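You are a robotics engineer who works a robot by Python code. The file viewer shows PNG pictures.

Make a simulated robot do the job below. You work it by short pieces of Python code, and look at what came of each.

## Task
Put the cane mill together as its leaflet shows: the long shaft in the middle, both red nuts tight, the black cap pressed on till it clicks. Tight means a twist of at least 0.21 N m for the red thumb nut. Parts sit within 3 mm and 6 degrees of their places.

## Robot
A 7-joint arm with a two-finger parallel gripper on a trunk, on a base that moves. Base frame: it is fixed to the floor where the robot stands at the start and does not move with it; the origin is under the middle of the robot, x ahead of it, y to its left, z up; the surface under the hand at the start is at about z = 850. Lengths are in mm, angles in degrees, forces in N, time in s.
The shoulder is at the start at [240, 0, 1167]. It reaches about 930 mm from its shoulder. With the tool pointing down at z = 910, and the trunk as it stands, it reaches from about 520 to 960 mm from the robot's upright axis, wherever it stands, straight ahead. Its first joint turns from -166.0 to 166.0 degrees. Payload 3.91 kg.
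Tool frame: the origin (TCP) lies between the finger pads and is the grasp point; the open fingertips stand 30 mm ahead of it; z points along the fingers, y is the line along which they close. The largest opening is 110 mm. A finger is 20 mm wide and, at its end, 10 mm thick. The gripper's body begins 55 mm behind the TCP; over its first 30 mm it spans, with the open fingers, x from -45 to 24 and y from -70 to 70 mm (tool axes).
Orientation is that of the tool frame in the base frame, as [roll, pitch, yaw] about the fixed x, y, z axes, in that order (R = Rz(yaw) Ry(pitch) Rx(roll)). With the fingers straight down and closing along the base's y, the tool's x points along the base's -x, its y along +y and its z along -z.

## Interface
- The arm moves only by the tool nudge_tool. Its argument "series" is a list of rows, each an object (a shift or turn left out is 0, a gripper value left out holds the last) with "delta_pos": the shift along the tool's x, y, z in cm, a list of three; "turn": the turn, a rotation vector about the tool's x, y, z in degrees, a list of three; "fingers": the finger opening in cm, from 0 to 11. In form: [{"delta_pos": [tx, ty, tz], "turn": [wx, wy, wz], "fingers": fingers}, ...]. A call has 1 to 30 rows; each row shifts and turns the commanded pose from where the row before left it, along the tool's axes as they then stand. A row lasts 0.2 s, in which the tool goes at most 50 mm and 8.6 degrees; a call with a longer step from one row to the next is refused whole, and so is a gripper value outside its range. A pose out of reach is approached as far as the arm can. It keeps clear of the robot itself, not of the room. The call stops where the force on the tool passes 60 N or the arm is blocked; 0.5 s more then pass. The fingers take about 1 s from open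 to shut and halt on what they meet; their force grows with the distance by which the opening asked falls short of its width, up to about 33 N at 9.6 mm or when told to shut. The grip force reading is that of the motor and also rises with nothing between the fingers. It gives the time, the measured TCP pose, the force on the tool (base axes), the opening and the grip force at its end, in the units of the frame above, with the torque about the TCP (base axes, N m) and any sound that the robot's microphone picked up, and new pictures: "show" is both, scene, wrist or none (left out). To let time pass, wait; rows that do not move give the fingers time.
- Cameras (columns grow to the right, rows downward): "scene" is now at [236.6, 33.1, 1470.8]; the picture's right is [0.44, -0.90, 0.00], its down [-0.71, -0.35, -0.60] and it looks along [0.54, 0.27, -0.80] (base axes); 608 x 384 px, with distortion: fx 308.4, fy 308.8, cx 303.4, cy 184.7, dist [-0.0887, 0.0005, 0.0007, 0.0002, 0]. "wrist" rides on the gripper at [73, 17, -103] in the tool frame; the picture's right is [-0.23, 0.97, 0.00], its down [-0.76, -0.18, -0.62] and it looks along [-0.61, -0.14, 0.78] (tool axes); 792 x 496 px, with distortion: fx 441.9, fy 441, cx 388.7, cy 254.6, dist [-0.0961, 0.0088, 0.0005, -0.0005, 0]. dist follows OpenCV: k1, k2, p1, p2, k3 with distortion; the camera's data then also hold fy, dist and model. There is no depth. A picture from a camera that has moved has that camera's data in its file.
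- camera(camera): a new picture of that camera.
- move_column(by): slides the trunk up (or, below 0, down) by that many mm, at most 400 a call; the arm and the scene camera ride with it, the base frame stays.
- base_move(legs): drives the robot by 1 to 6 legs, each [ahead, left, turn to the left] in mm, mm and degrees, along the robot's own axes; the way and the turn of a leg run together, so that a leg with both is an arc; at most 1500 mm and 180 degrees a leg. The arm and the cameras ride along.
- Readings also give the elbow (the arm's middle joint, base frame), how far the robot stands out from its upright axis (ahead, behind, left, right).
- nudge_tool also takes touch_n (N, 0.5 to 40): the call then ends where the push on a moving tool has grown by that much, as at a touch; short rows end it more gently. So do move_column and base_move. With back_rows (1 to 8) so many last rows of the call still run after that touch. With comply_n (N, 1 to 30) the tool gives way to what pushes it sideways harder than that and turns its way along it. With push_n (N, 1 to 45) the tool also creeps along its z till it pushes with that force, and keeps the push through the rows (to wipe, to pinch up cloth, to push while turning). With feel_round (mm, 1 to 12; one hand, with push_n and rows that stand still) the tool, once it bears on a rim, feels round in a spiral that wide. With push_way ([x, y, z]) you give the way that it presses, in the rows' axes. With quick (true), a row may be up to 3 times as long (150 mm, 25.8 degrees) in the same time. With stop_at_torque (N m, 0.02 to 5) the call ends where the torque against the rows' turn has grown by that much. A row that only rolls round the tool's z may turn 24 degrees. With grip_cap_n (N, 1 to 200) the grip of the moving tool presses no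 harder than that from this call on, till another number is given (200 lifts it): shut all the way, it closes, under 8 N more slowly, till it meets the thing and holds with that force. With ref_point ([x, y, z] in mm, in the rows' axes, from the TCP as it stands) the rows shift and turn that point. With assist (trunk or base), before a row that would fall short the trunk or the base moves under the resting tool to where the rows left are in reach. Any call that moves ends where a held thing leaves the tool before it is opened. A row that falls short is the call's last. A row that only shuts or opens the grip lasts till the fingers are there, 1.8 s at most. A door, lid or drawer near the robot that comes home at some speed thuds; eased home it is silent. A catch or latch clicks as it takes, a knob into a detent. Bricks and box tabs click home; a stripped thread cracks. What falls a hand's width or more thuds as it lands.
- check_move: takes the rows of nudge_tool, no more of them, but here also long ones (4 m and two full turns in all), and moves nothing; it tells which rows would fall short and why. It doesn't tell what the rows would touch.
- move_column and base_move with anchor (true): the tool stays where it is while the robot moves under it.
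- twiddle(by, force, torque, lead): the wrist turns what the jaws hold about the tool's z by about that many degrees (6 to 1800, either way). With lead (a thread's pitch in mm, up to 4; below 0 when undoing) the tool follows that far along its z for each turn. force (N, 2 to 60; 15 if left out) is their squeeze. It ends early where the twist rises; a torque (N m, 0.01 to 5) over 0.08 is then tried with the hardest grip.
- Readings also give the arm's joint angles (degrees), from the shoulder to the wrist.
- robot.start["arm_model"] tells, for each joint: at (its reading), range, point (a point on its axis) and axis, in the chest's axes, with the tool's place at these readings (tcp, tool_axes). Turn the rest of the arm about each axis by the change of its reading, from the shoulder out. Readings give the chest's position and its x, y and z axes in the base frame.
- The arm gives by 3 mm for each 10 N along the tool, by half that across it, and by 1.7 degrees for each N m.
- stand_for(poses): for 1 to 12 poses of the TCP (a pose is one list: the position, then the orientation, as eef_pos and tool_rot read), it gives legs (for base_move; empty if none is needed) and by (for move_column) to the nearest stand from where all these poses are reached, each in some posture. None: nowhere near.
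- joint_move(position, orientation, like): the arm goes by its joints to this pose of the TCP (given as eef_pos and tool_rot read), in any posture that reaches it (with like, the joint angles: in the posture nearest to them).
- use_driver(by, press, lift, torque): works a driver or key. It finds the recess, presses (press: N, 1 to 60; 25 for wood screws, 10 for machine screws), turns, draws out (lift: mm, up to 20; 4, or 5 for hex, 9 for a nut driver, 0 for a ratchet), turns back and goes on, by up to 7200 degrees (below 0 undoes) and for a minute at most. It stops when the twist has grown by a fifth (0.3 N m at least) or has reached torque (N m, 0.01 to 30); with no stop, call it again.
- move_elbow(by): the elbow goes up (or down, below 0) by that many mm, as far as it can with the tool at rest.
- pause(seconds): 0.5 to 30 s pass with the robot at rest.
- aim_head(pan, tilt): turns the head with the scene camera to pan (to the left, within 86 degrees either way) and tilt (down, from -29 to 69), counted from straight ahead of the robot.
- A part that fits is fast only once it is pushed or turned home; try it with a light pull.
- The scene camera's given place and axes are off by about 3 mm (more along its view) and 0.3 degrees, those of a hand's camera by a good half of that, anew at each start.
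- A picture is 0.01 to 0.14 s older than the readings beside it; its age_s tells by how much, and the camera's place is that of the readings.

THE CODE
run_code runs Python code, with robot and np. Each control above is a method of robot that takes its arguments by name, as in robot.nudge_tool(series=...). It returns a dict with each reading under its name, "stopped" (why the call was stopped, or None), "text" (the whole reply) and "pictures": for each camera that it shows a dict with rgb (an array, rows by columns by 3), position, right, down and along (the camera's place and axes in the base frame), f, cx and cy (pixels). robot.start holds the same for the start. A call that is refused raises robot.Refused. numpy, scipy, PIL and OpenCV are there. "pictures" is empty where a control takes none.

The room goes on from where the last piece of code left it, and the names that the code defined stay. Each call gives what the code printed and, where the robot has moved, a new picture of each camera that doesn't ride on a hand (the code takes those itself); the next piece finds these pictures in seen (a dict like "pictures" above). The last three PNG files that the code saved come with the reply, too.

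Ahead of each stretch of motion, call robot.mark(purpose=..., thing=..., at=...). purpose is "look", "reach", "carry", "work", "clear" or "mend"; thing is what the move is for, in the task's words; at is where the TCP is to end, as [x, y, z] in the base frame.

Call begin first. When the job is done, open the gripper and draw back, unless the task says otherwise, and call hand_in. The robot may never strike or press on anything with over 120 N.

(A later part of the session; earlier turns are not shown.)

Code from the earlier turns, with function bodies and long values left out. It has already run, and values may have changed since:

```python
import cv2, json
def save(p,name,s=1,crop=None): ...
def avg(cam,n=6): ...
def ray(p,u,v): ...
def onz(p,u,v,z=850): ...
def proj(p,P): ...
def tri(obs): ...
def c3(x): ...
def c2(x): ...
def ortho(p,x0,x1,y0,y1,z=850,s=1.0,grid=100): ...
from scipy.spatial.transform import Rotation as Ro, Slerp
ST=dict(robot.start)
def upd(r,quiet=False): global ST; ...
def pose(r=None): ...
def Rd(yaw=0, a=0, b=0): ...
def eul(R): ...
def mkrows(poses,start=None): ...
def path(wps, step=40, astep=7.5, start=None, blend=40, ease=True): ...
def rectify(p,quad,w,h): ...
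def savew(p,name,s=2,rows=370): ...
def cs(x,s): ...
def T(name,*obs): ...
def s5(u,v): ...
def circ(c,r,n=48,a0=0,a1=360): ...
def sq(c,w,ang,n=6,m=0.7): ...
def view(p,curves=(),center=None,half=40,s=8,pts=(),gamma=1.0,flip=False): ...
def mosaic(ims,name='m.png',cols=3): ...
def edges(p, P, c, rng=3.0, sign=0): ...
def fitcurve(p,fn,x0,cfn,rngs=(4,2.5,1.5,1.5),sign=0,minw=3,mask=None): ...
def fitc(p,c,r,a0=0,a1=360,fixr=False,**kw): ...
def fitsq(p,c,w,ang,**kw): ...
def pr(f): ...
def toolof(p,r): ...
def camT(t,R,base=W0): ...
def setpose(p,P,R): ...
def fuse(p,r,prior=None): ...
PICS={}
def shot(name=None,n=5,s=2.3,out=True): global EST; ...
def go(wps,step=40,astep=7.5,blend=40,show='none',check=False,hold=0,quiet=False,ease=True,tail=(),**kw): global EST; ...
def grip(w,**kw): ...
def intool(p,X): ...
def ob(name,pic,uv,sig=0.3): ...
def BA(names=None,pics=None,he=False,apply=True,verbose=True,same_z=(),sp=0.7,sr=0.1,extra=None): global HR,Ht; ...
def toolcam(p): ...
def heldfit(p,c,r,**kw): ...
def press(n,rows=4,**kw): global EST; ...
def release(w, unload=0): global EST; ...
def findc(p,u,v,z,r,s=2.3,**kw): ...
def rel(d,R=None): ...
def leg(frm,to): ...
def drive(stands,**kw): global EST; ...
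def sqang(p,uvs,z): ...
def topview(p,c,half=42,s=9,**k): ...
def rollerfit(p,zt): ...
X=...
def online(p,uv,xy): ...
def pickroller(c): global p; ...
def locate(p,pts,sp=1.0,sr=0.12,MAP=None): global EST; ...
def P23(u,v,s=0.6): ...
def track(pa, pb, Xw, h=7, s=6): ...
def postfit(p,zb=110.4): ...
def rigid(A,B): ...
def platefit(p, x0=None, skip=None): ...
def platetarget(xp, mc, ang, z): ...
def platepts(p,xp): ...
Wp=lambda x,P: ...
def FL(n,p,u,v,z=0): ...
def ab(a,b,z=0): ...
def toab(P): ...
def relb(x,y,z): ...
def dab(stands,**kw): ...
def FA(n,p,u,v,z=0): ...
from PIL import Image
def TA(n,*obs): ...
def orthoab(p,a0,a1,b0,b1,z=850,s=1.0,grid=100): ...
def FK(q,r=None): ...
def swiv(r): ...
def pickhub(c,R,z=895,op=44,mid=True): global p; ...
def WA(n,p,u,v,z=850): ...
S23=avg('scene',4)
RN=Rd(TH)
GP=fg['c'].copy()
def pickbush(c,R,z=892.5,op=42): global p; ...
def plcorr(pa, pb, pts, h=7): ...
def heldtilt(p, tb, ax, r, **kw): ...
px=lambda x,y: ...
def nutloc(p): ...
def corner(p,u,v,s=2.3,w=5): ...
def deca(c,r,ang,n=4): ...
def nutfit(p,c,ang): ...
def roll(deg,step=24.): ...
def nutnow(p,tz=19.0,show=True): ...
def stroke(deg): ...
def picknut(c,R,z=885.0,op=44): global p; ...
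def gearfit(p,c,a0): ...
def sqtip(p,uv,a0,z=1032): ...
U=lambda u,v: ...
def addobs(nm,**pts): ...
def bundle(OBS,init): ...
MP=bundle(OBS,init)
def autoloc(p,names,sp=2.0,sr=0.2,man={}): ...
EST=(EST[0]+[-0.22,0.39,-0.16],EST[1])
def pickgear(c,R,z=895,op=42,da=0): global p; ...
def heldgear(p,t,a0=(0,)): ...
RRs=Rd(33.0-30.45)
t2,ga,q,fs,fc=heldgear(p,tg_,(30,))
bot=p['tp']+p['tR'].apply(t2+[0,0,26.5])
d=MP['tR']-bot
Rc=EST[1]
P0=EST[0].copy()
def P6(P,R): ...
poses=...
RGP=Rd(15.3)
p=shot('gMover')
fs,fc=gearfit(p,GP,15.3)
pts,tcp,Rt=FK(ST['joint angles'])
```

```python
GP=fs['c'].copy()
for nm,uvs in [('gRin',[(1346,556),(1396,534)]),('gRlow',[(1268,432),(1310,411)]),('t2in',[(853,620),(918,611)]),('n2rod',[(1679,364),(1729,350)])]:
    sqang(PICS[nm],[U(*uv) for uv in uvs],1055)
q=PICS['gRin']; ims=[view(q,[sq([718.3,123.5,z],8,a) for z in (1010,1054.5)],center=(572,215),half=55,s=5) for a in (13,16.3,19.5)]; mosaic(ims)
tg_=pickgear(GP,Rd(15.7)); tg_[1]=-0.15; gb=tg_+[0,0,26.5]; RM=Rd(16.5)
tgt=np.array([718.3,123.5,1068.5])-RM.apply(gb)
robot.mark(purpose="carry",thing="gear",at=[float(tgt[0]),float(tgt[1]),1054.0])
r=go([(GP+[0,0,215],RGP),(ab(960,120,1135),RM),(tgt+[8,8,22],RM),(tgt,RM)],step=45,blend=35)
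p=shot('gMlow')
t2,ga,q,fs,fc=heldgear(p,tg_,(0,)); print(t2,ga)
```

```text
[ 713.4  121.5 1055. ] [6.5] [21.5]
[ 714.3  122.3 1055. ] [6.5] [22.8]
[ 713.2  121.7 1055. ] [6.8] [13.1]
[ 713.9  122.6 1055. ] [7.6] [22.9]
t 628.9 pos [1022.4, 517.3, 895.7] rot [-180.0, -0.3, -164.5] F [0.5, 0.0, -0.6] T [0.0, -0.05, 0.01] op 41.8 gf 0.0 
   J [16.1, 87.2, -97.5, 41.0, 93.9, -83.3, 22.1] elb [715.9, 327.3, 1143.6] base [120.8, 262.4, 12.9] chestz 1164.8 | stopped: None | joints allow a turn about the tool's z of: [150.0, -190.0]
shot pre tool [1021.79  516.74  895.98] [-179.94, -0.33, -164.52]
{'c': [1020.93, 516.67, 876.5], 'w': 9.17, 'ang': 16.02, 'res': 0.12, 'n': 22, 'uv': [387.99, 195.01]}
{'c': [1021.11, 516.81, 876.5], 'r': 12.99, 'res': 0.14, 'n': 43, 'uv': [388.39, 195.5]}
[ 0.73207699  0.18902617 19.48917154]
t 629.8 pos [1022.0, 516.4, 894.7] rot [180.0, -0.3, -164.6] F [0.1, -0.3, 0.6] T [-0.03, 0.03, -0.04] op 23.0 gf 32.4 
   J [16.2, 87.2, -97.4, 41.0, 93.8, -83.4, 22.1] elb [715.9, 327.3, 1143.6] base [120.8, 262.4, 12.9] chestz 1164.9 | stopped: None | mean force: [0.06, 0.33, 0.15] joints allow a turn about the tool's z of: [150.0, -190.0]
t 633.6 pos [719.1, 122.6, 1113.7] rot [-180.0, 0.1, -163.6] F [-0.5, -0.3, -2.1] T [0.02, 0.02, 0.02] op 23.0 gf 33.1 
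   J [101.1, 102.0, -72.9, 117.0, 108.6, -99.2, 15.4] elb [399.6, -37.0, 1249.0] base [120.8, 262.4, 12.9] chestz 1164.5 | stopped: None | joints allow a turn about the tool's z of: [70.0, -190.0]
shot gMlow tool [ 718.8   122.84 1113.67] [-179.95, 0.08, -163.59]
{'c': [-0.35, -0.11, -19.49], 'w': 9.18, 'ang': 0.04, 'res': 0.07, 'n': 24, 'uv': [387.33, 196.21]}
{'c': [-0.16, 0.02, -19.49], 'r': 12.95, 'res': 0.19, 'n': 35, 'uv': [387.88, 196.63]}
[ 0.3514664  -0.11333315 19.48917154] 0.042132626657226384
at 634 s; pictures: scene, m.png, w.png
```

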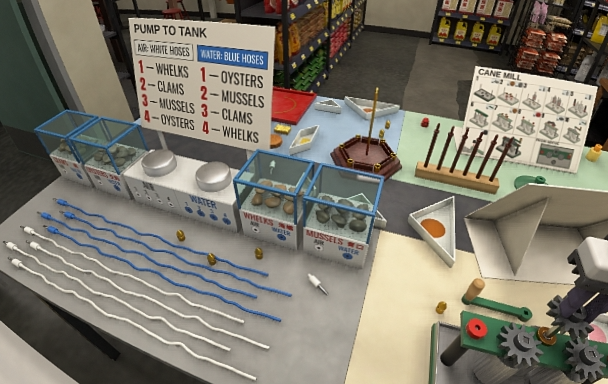

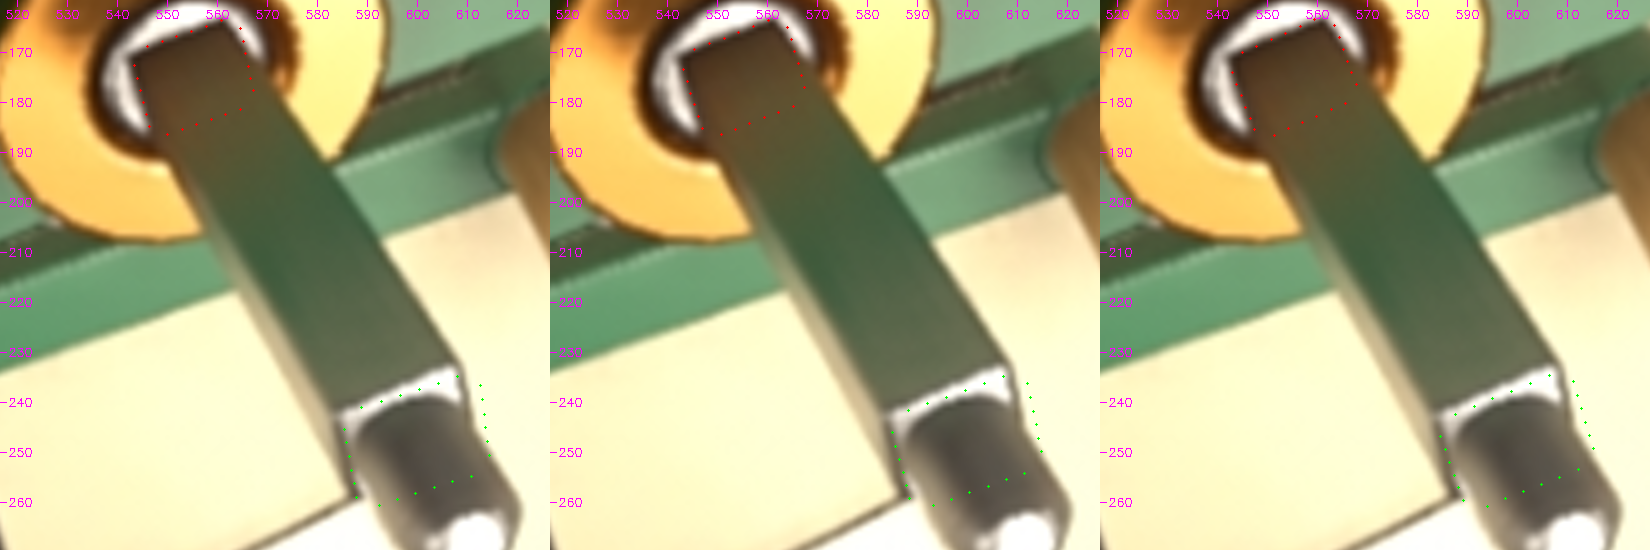

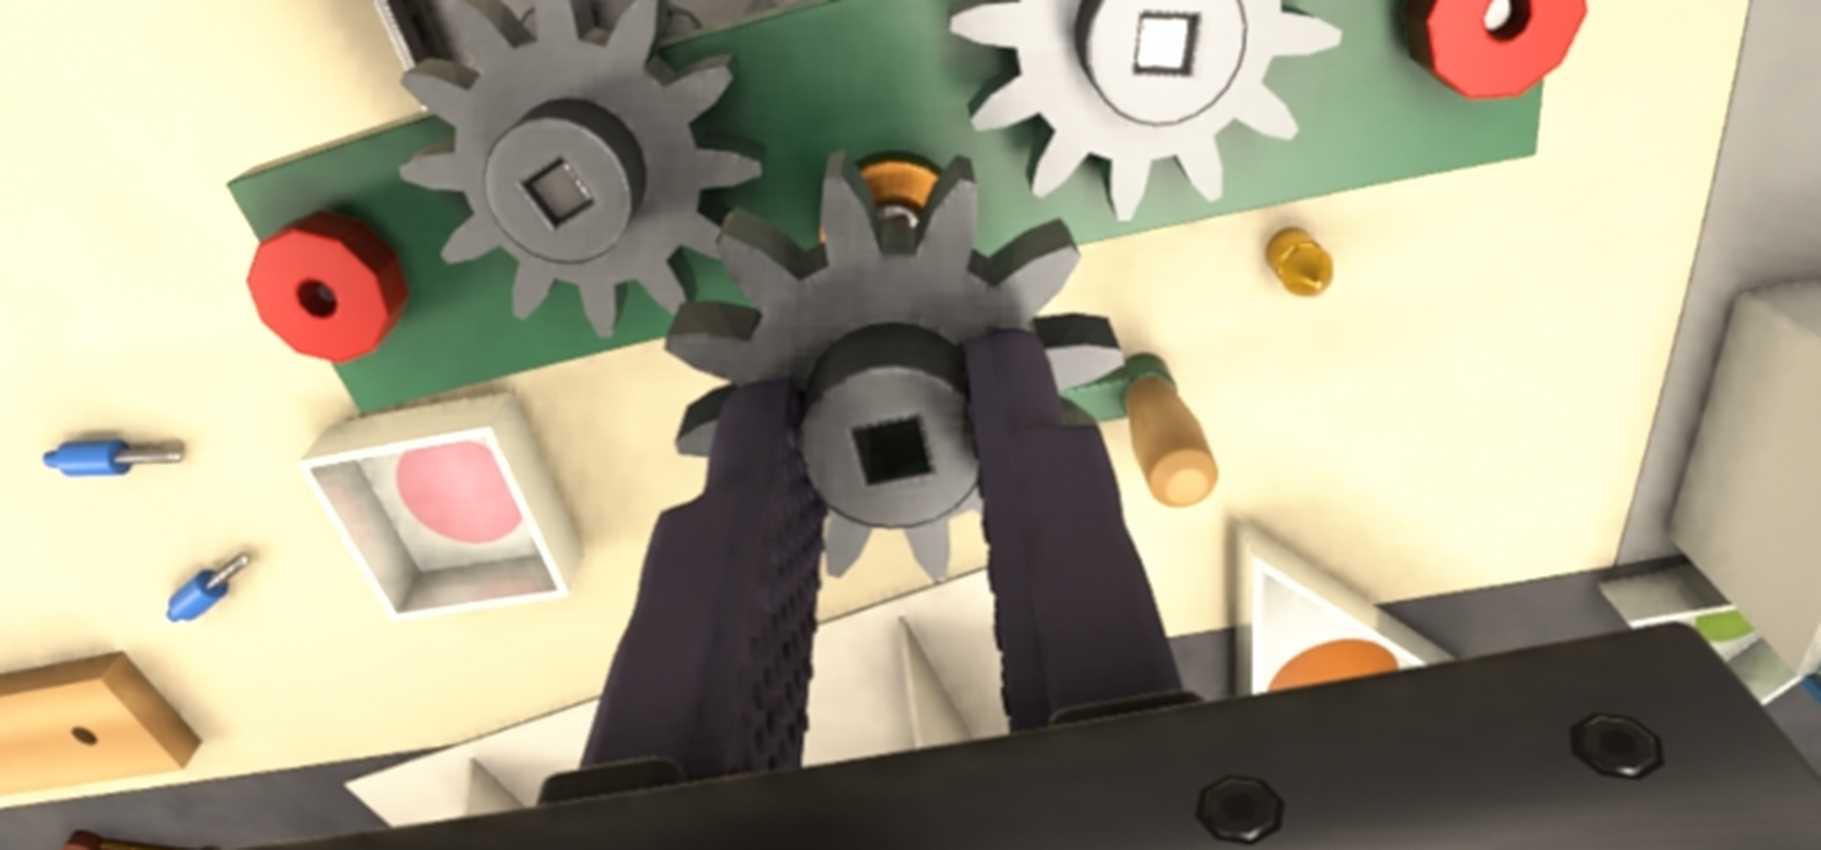

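```python
autoloc(p,['nR'],man={'cFR':(227,184),'cBR':(361,414),'cBL':(1535,154)})
sL_,cL_=gearfit(p,onz(p,*U(1166,43),1036),3); sR_,cR_=gearfit(p,onz(p,*U(558,191),1036),33)
def teethang(p,c,zt,a0):
    # teeth angle from the outline on the disc's top
    g=cv2.cvtColor(p['rgb'],cv2.COLOR_RGB2GRAY).astype(float); R_=p['rgb'].astype(float); grey=-(np.abs(R_[...,0]-R_[...,1])+np.abs(R_[...,2]-R_[...,1]))
    best=[]
    for a in np.arange(a0-8,a0+8,0.25):
        s=0
        for k in range(12):
            for r_ in (26,28,30,31.5):
                for da,w in ((0,1),(15,-1),(-15,-1)):
                    pass
        best.append(s)
    return a0
tipsL=[(951,26),(972,122),(1037,197),(1124,218),(1216,200),(1296,134),(1341,37)]; tipsR=[(404,172),(443,259),(521,318),(604,335),(761,172)]
for nm,tp_,c in [('L',tipsL,cL_['c']),('R',tipsR,cR_['c'])]:
    Q=np.array([onz(p,*U(*uv),1022) for uv in tp_])-c; print(nm,np.hypot(Q[:,0],Q[:,1]).round(1),(np.degrees(np.arctan2(Q[:,1],Q[:,0]))%30).round(1))
bot=p['tp']+p['tR'].apply(t2+[0,0,26.5]); d=MP['tM']-bot; print('tip-bottom',d.round(2),'yaw',eul(p['tR']), 'gear centres',cL_['c'].round(1),cR_['c'].round(1))
```

```text
locate [0.4  0.43 0.17 0.02 0.04 0.08] {'cFR': [0.1, 0.3], 'cBR': [-0.3, -0.9], 'cBL': [0.1, -0.1], 'nR': [0.1, 0.4]}
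locate [0.4  0.44 0.17 0.02 0.04 0.08] {'cFR': [0.1, 0.3], 'cBR': [-0.4, -0.9], 'cBL': [0.1, -0.1], 'nR': [0.1, 0.4]}
{'c': [674.51, 165.12, 1036.0], 'w': 8.86, 'ang': 1.83, 'res': 0.27, 'n': 22, 'uv': [507.16, 20.01]}
{'c': [673.6, 165.01, 1036.0], 'r': 12.77, 'res': 0.21, 'n': 29, 'uv': [507.36, 17.42]}
{'c': [704.3, 63.66, 1036.0], 'w': 9.3, 'ang': 31.74, 'res': 0.09, 'n': 24, 'uv': [242.46, 83.65]}
{'c': [704.12, 63.67, 1036.0], 'r': 12.6, 'res': 0.18, 'n': 46, 'uv': [242.44, 83.2]}
L [34.4 34.5 34.9 34.1 34.7 34.5 34.3] [4.4 2.4 3.7 2.8 2.5 2.7 2.4]
R [33.6 34.7 34.3 33.7 34.1] [2.6 2.4 3.3 2.3 1.4]
tip-bottom [-0.77  0.44 -3.2 ] yaw [-179.99, 0.04, -163.51] gear centres [ 673.6  165.  1036. ] [ 704.1   63.7 1036. ]
at 634 s; pictures: none, as the robot has not moved
```

```python
robot.mark(purpose="work",thing="gear",at=[float(EST[0][0]),float(EST[0][1]),1055.0])
P0=EST[0].copy(); Rc=Ro.from_euler('z',-0.3,degrees=True)*EST[1]
r=go([(P0+[d[0],d[1],-3],Rc),(P0+[d[0]-0.1,d[1],-14],Rc),(P0+[d[0]-0.2,d[1],d[2]-57.4],Rc)],step=4.0,blend=0,ease=False,touch_n=11)
p=shot('gMin')
```

```text
t 637.1 pos [717.4, 122.7, 1055.7] rot [-179.8, 0.1, -163.6] F [0.7, -0.1, 6.5] T [0.02, 0.1, -0.01] op 23.0 gf 32.6 
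   J [101.6, 97.3, -79.3, 120.6, 101.6, -95.3, 16.5] elb [396.8, -40.6, 1219.6] base [120.8, 262.4, 12.9] chestz 1168.3 | stopped: None | joints allow a turn about the tool's z of: [140.0, -190.0]
shot gMin tool [ 717.64  123.01 1054.96] [-179.79, 0.09, -163.63]
at 637 s; pictures: scene, w.png
```

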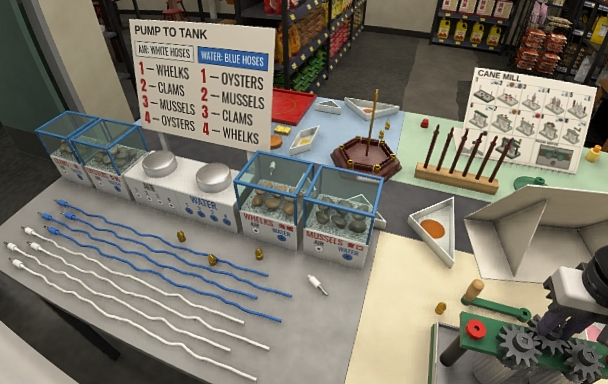

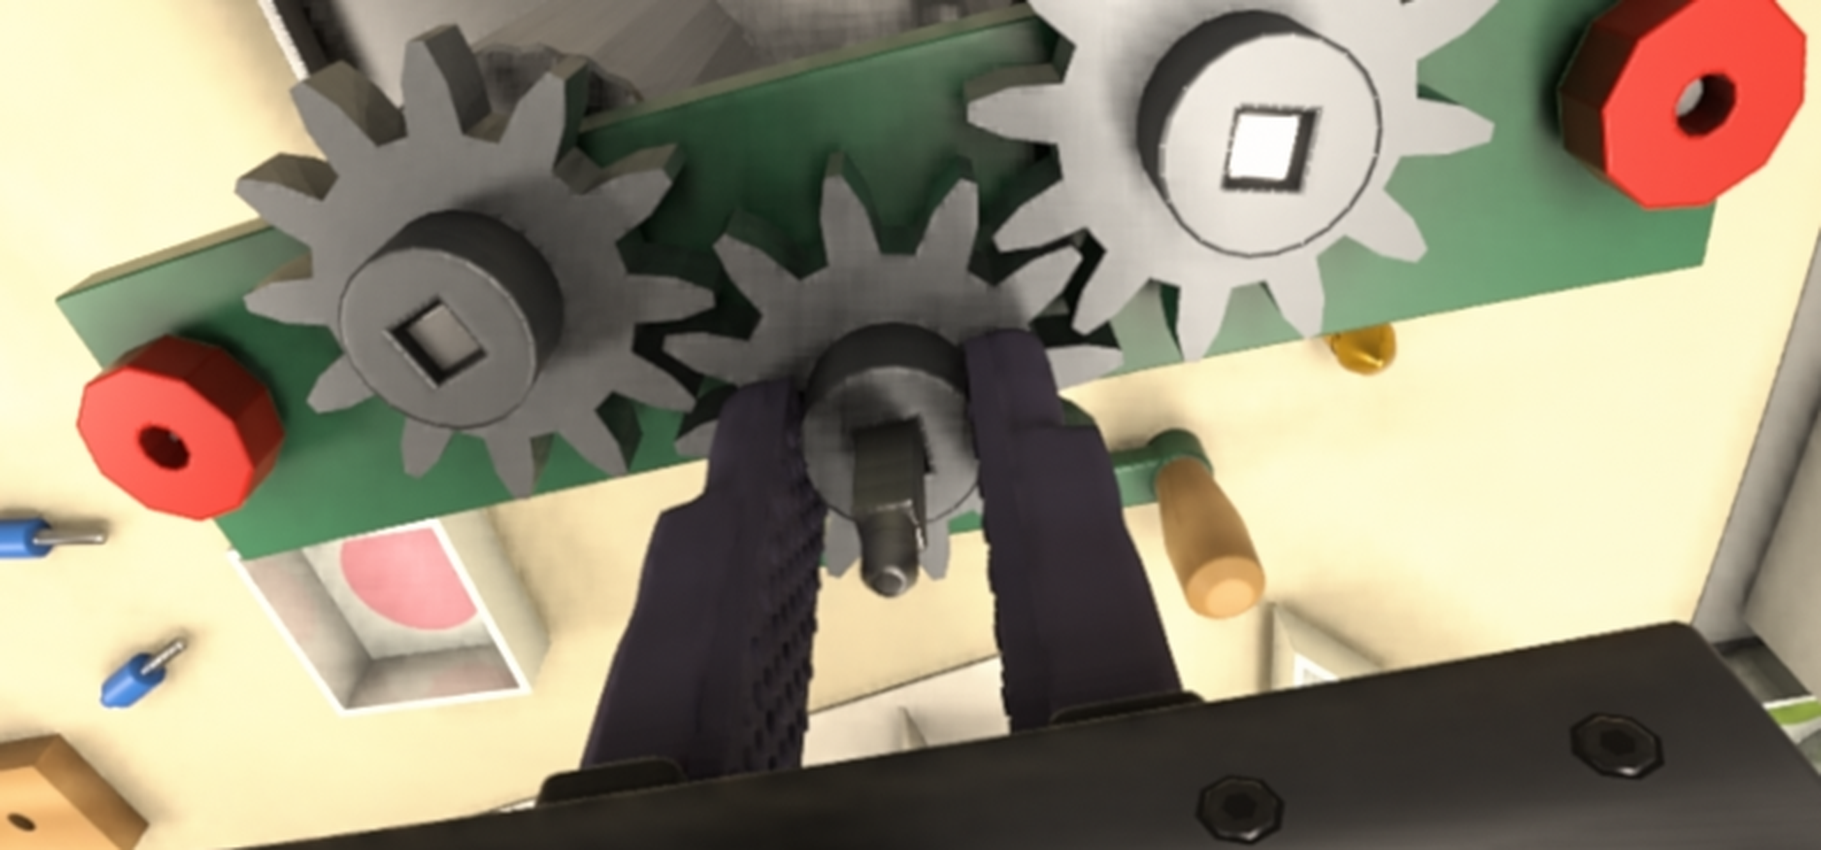

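```python
r=release(38,unload=2.4)
p=shot('gMrel',out=False)
S25=avg('scene',5); save(S25,'s.png',3)
FA('foot',S23,861,665,852);FA('fin foot',S23,955,668,852);FA('foot',S23,1329,722,852)
q=PICS['n2rod']
for n,uv,z in [('hub',(1153,472),863.7),('arm a',(1190,445),860),('arm b',(1188,482),860),('arm c',(1455,402),860),('arm d',(1466,437),860),('handle top',(1581,516),930)]: print(n,onz(q,*U(*uv),z).round(1))
print(X['crank'],X['handle'])
```

```text
t 638.0 pos [718.9, 123.3, 1053.7] rot [-179.9, 0.1, -163.6] F [-0.2, -0.4, -0.1] T [0.02, 0.01, -0.03] op 38.1 gf 0.0 
   J [101.6, 97.2, -79.3, 120.7, 101.6, -95.4, 16.6] elb [396.8, -40.6, 1219.6] base [120.8, 262.4, 12.9] chestz 1168.0 | stopped: None | joints allow a turn about the tool's z of: [140.0, -190.0]
shot gMrel tool [ 718.2   123.16 1054.7 ] [-179.87, 0.07, -163.58]
foot [931. -46. 852.]
fin foot [ 958. -127.  852.]
foot [1015. -453.  852.]
hub [857.8 107.8 863.7]
arm a [847.5 120.4 860. ]
arm b [863.8 123.4 860. ]
arm c [822.7 215.8 860. ]
arm d [836.9 226.  860. ]
handle top [824.  228.1 930. ]
[858.19998677 106.74392851 863.65058225] [824.76905596 226.97227324 929.89934263]
at 638 s; pictures: scene, s.png
```

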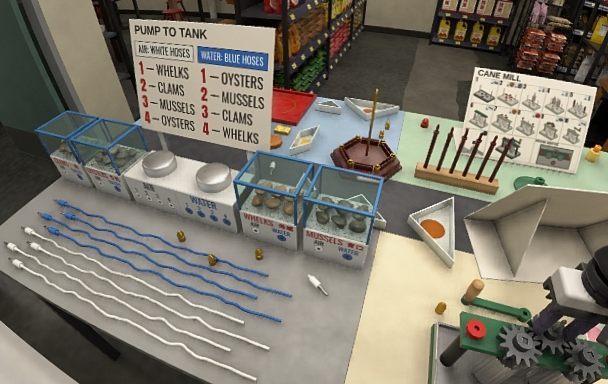

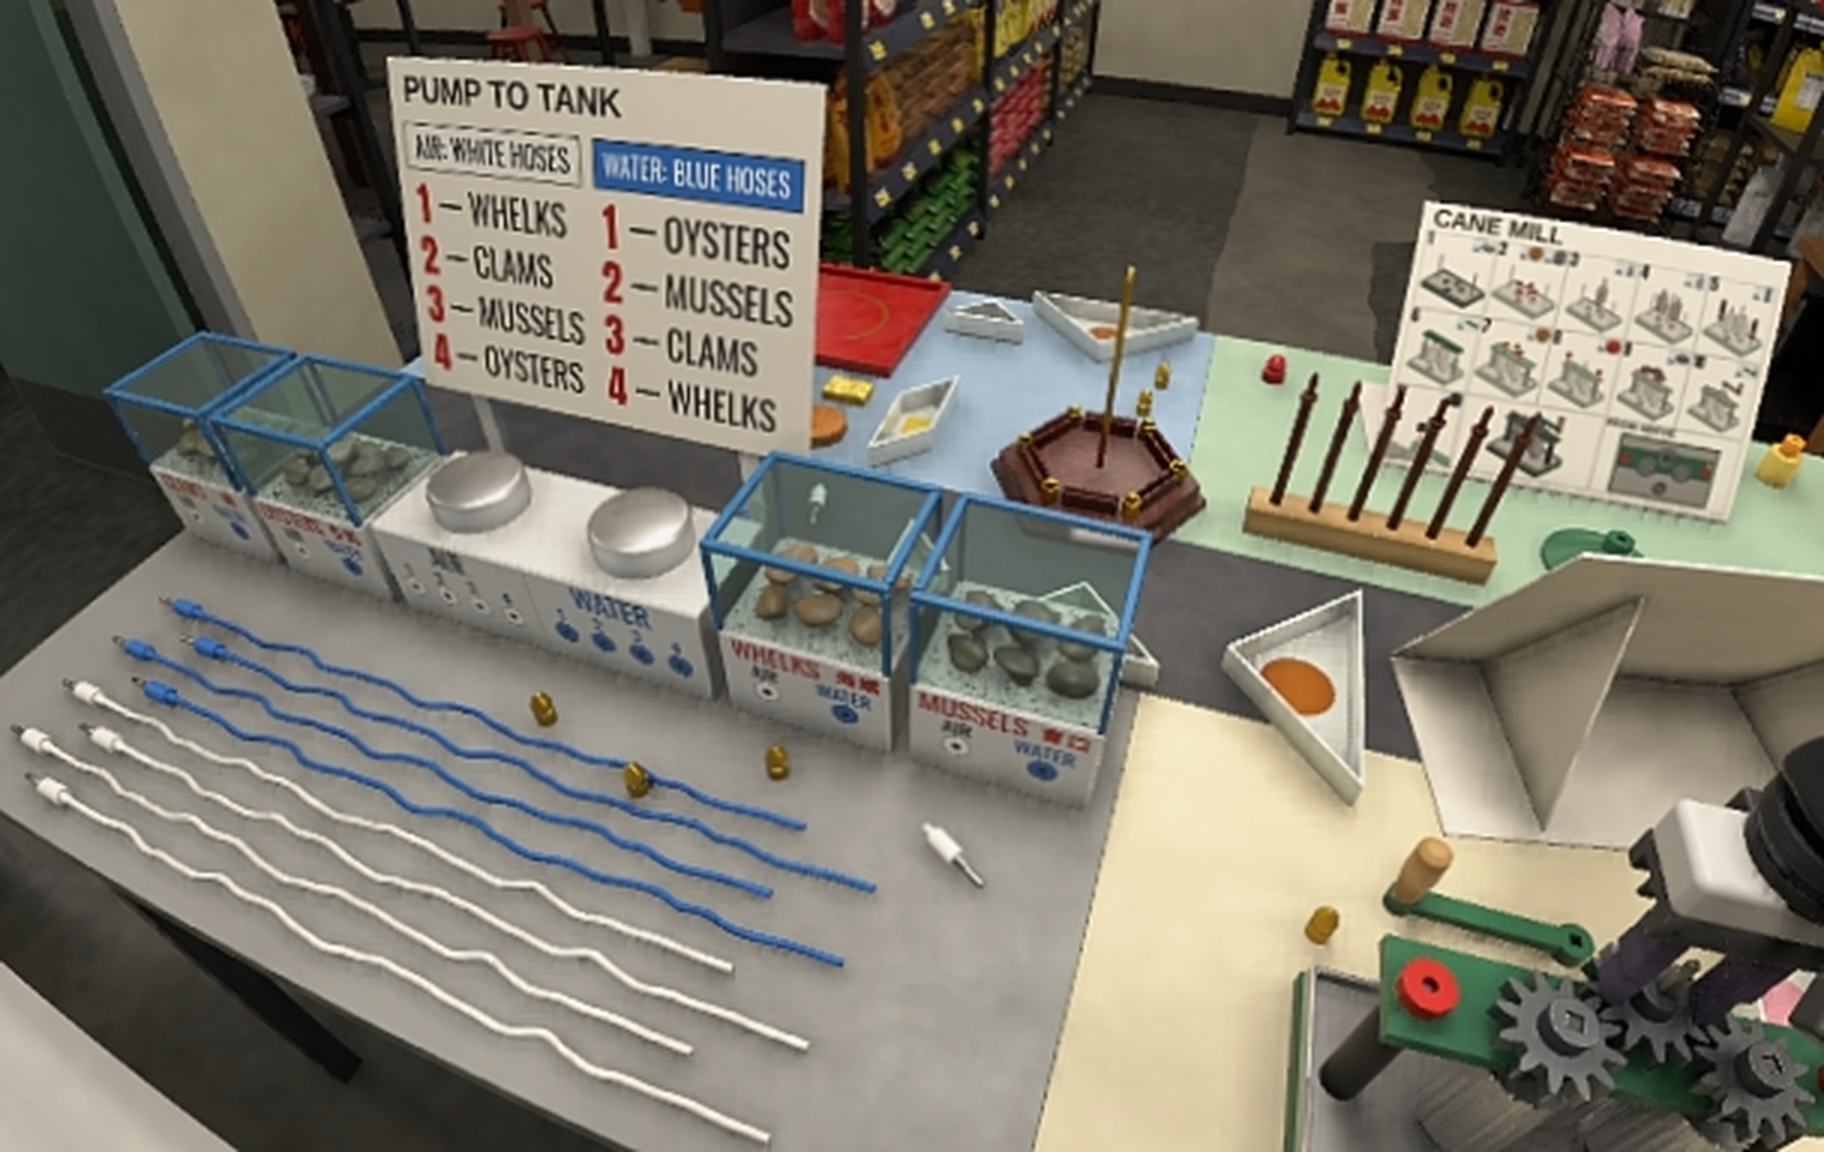

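```python
RC=Rd(-74.5); ca=np.radians(105.5); uc=np.array([np.cos(ca),np.sin(ca),0]); HUB=np.array([858.2,106.9,863.7])
PC=HUB+uc*30
robot.mark(purpose="reach",thing="crank",at=[float(PC[0]),float(PC[1]),882.0])
P0=EST[0].copy()
r=go([([P0[0],P0[1],1112],RM,38),([PC[0],PC[1],1075],Rd(-60),36),([PC[0],PC[1],970],RC,36)],step=38,astep=8.2,blend=25)
p=shot('crover')
pts,tcp,Rt=FK(ST['joint angles']); print([toab(x).round() for x in pts],toab(tcp).round(),swiv(ST))
mosaic([view(p,center=HUB,half=70,s=6),topview(p,PC*[1,1,0]+[0,0,861],half=60,s=7)])
```

```text
t 641.8 pos [850.2, 137.7, 970.9] rot [-179.9, 0.0, 105.5] F [-0.5, 0.2, 0.4] T [0.01, -0.01, 0.0] op 35.9 gf 0.0 
   J [81.0, 100.9, -98.0, 98.5, 99.9, -80.6, 103.2] elb [520.0, -1.6, 1228.8] base [120.8, 262.4, 12.9] chestz 1164.9 | stopped: None | joints allow a turn about the tool's z of: [70.0, -270.0]
shot crover tool [850.48 137.66 970.84] [-179.91, -0.08, 105.51]
[array([ 430.,  205., 1265.]), array([ 430.,  205., 1165.]), array([ 441.,  100., 1185.]), array([ 502., -144., 1228.]), array([ 621., -152., 1215.]), array([ 856.,  -98., 1175.]), array([ 856.,  -97., 1105.])] [856. -97. 970.] (523, 76, 11, -32)
at 642 s; pictures: scene, w.png, m.png
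```

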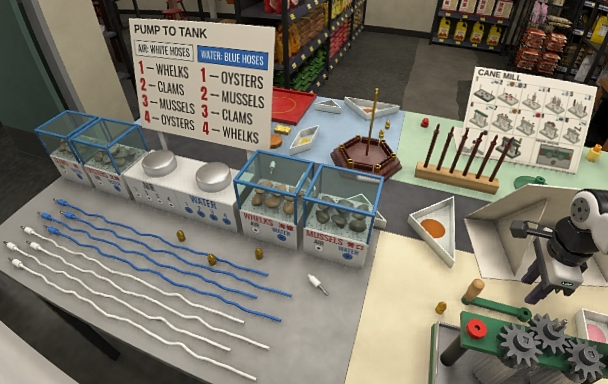

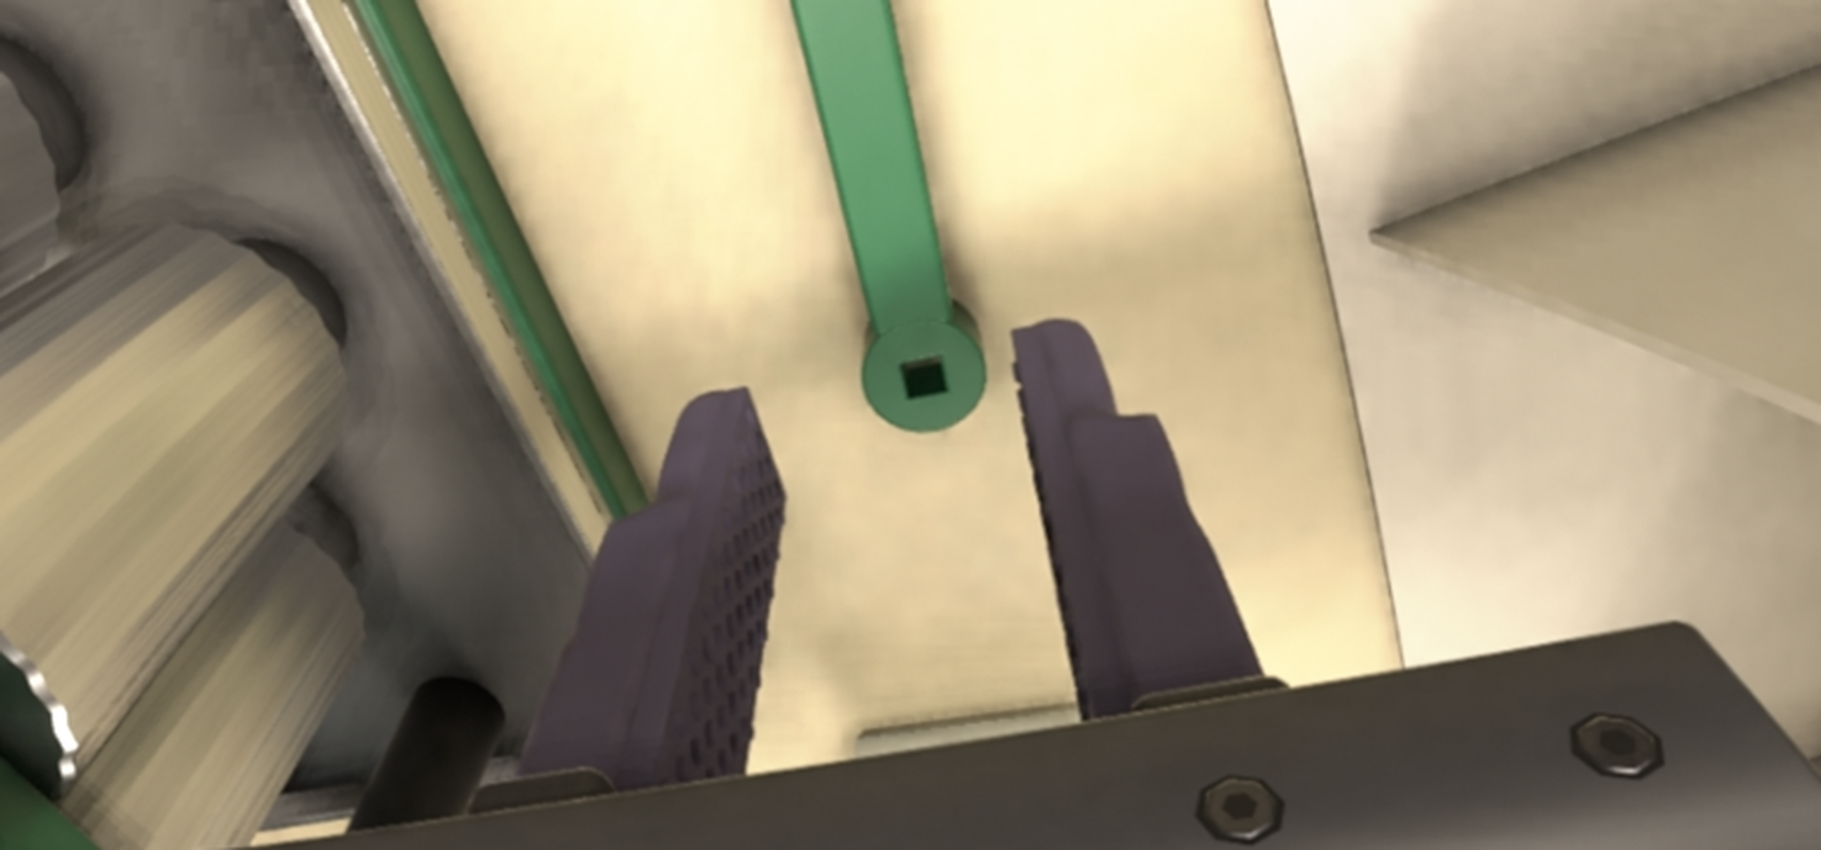

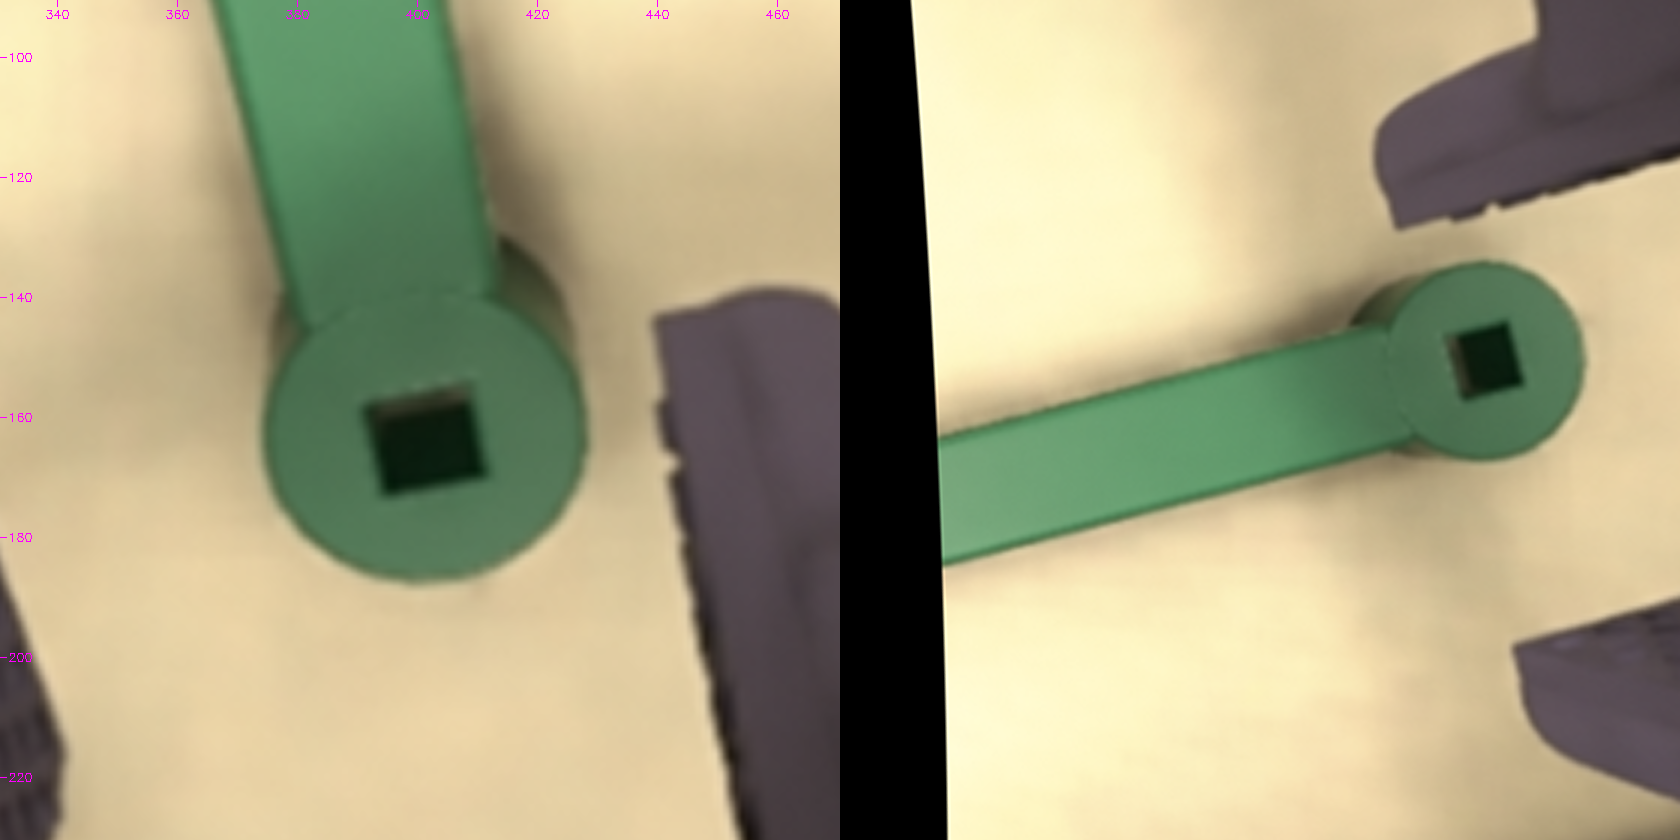

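```python
import inspect
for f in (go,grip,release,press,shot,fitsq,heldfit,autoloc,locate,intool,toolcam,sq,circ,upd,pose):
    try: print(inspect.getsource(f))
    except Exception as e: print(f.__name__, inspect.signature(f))
p=shot('crover2','w.png')
print(HUB,PC,EST if 'EST' in globals() else None)
```

```text
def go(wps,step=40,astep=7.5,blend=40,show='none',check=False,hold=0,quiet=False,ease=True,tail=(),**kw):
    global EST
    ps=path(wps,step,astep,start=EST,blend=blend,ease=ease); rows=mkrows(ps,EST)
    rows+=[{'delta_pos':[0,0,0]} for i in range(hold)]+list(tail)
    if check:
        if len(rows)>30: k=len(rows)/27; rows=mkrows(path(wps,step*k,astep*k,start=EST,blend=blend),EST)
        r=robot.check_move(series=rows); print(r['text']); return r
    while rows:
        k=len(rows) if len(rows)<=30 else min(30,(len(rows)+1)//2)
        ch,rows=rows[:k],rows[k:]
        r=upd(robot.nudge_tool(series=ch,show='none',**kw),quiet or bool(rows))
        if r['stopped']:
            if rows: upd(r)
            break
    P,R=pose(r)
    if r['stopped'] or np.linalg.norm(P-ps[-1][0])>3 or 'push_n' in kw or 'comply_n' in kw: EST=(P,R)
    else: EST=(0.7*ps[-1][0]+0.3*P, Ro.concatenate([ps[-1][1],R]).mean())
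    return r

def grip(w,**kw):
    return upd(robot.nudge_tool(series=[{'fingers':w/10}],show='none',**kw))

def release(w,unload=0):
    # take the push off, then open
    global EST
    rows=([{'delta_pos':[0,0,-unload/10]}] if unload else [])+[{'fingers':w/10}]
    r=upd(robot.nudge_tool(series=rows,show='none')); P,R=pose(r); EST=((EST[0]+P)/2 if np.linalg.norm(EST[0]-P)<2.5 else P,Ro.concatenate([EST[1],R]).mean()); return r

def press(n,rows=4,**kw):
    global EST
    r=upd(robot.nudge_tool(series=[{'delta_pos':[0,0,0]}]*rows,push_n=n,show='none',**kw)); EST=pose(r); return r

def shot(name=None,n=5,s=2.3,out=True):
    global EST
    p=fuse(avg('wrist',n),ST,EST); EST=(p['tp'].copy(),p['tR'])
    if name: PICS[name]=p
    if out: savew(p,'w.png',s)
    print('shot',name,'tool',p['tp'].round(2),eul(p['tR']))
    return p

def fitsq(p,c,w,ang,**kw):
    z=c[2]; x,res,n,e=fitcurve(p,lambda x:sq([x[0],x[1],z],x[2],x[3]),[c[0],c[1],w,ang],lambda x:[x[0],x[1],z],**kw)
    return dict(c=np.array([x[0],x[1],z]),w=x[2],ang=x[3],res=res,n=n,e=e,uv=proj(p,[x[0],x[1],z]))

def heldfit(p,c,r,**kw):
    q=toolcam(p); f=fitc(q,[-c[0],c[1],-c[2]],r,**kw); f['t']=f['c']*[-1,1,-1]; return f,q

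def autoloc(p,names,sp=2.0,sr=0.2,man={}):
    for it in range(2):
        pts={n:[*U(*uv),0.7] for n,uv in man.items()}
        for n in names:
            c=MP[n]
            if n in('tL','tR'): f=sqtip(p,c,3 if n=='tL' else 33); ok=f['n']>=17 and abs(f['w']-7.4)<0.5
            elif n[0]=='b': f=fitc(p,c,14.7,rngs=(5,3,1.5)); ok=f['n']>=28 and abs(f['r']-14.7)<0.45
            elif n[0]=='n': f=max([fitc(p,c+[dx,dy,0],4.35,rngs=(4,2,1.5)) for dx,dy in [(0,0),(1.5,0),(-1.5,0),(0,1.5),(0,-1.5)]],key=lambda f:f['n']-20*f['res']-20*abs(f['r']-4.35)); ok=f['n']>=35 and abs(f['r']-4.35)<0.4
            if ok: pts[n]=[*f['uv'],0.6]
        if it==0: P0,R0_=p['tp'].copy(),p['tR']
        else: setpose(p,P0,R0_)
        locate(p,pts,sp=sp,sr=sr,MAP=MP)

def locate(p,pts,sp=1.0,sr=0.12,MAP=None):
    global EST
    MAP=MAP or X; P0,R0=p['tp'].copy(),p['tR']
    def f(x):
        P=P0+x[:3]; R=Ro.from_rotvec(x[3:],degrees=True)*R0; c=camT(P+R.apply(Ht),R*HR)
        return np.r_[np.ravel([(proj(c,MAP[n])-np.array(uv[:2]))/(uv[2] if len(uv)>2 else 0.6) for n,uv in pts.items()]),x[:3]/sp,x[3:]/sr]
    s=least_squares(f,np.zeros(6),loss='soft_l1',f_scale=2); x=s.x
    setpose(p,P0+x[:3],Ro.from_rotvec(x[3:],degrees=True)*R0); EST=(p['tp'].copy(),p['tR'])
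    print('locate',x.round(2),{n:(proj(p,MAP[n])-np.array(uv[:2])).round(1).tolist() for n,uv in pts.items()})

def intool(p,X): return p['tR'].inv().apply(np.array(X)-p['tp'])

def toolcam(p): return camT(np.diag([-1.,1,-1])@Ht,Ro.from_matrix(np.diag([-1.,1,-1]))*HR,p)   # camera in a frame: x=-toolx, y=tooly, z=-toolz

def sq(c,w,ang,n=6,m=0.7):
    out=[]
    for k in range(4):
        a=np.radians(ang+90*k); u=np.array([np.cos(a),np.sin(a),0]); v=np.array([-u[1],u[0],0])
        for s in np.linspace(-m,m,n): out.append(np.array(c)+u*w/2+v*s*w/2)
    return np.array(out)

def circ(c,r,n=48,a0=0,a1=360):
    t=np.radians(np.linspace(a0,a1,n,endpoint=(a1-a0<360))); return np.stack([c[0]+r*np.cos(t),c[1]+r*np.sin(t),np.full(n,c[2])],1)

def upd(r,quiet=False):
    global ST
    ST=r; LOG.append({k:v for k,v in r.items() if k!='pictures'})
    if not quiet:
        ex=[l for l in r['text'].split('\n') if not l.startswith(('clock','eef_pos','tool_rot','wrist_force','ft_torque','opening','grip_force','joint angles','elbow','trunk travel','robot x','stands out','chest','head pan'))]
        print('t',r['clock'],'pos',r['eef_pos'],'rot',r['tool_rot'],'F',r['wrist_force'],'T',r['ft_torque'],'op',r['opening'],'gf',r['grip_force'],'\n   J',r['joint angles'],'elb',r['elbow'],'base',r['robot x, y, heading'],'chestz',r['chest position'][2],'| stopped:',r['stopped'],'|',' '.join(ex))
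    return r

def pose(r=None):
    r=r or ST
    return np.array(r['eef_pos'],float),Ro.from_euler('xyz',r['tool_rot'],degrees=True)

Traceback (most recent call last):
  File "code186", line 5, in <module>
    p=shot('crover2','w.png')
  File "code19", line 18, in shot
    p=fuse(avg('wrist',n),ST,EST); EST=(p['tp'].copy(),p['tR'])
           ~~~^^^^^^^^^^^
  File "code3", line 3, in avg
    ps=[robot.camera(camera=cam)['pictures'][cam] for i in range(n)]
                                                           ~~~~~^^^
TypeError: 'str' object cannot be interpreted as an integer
at 642 s; pictures: none, as the robot has not moved
```

```python
p=shot('crover2')
print(HUB,PC,EST[0],eul(EST[1]))
f=fitsq(p,HUB,9.2,15); print({k:f[k] for k in ('c','w','ang','res','n','uv')})
```

```text
shot crover2 tool [850.58 138.09 971.03] [-179.91, -0.08, 105.51]
[858.2 106.9 863.7] [850.18284872 135.8089136  863.7       ] [850.57792205 138.08860645 971.03449808] [-179.91, -0.08, 105.51]
{'c': array([858.55694765, 105.49697076, 863.7       ]), 'w': np.float64(9.198276924349223), 'ang': np.float64(14.403737319211496), 'res': 0.023343067814893998, 'n': 24, 'uv': array([401.26702543, 163.94289126])}
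at 642 s; pictures: w.png
```

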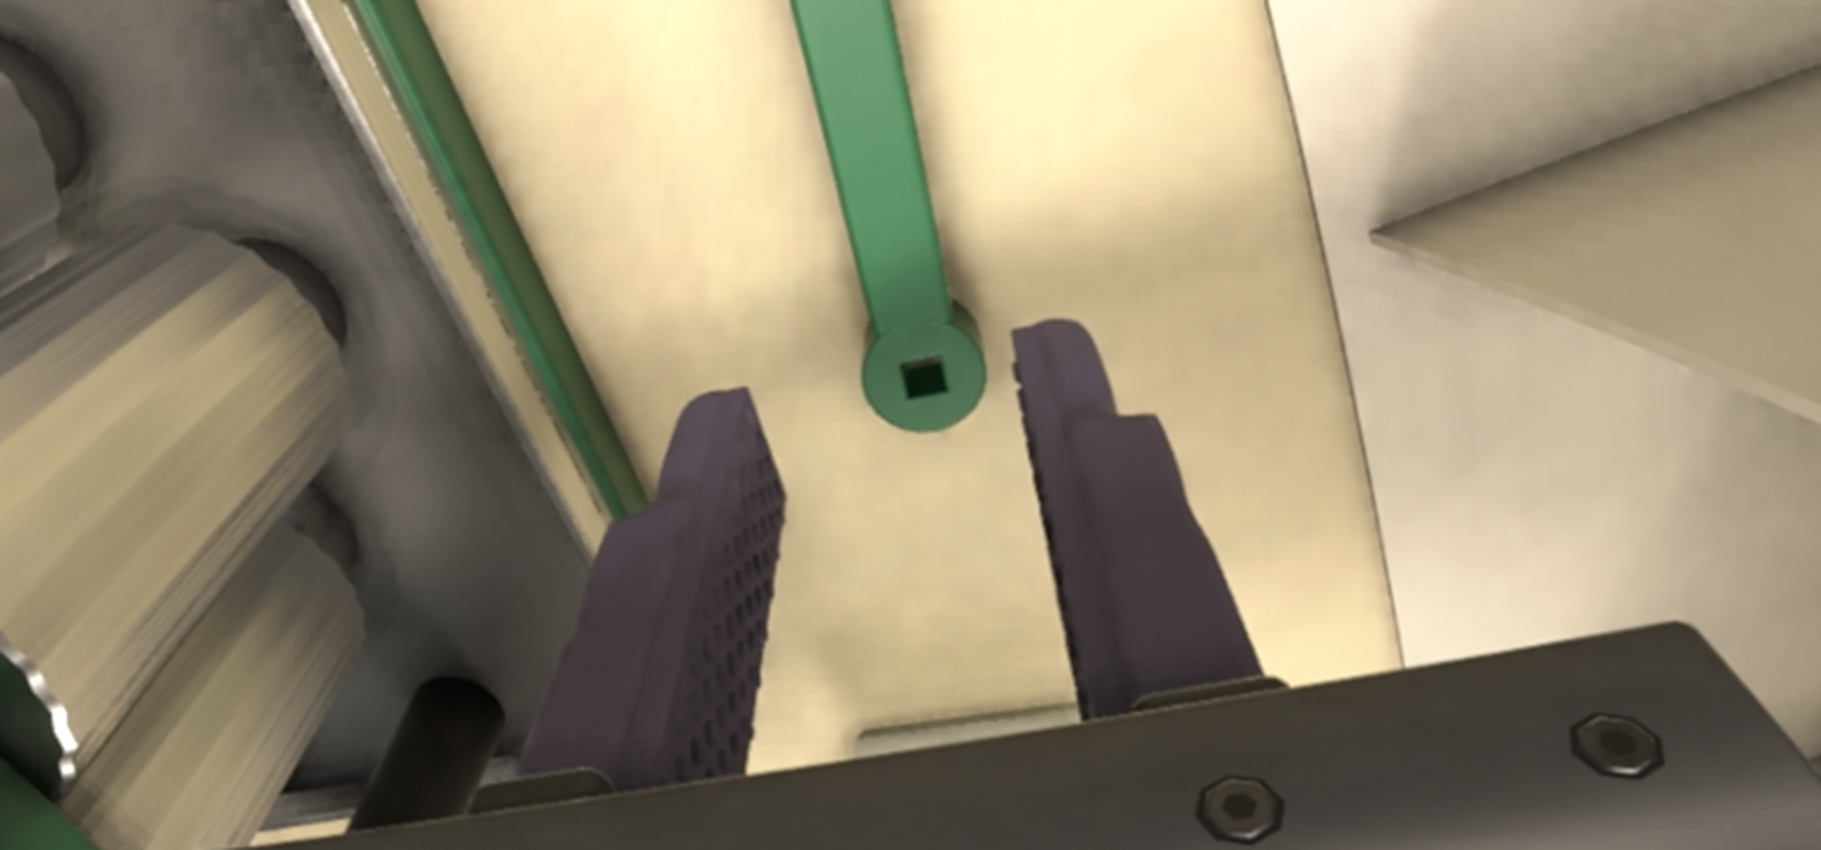

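```python
HUB=f['c'].copy()
fc=fitc(p,HUB,14,a0=140,a1=430); print(fc['c'],fc['r'],fc['n'],fc['res'])
def armc(x,z=863):
    a=np.radians(x[1]); u=np.array([np.cos(a),np.sin(a),0]); v=np.array([-u[1],u[0],0])
    c=np.array([HUB[0],HUB[1],z])
    return np.array([c+u*s+v*(x[0]+x[2]/2) for s in np.linspace(18,70,20)]+[c+u*s+v*(x[0]-x[2]/2) for s in np.linspace(70,18,20)])
im=view(p,[armc([0,104.4,18]),circ(HUB,fc['r']),sq(HUB,9.2,14.4)],center=(385,100),half=(70,100),s=7)
save(im,'a.png')
im=view(p,[],center=(385,100),half=(70,100),s=7,gamma=0.7); save(im,'b.png')
print(ST['joint angles'])
```

```text
[858.61764756 105.40822737 863.7       ] 14.162001241297084 48 0.12604603574772572
Traceback (most recent call last):
  File "code188", line 8, in <module>
    save(im,'a.png')
    ~~~~^^^^^^^^^^^^
  File "code1", line 6, in save
    im=Image.fromarray(p['rgb'])
                       ~^^^^^^^
IndexError: only integers, slices (`:`), ellipsis (`...`), numpy.newaxis (`None`) and integer or boolean arrays are valid indices
at 642 s; pictures: none, as the robot has not moved
```

```python
def sv(im,n): Image.fromarray(np.ascontiguousarray(im)).save(n)
im=view(p,[armc([0,104.4,18]),circ(HUB,fc['r']),sq(HUB,9.2,14.4)],center=(385,100),half=(70,100),s=6)
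im2=view(p,[],center=(385,100),half=(70,100),s=6,gamma=0.7); sv(np.hstack([im,im2]),'a.png')
print(ST['joint angles'])
```

```text
[81.0, 100.9, -98.0, 98.5, 99.9, -80.6, 103.2]
at 642 s; pictures: a.png
```

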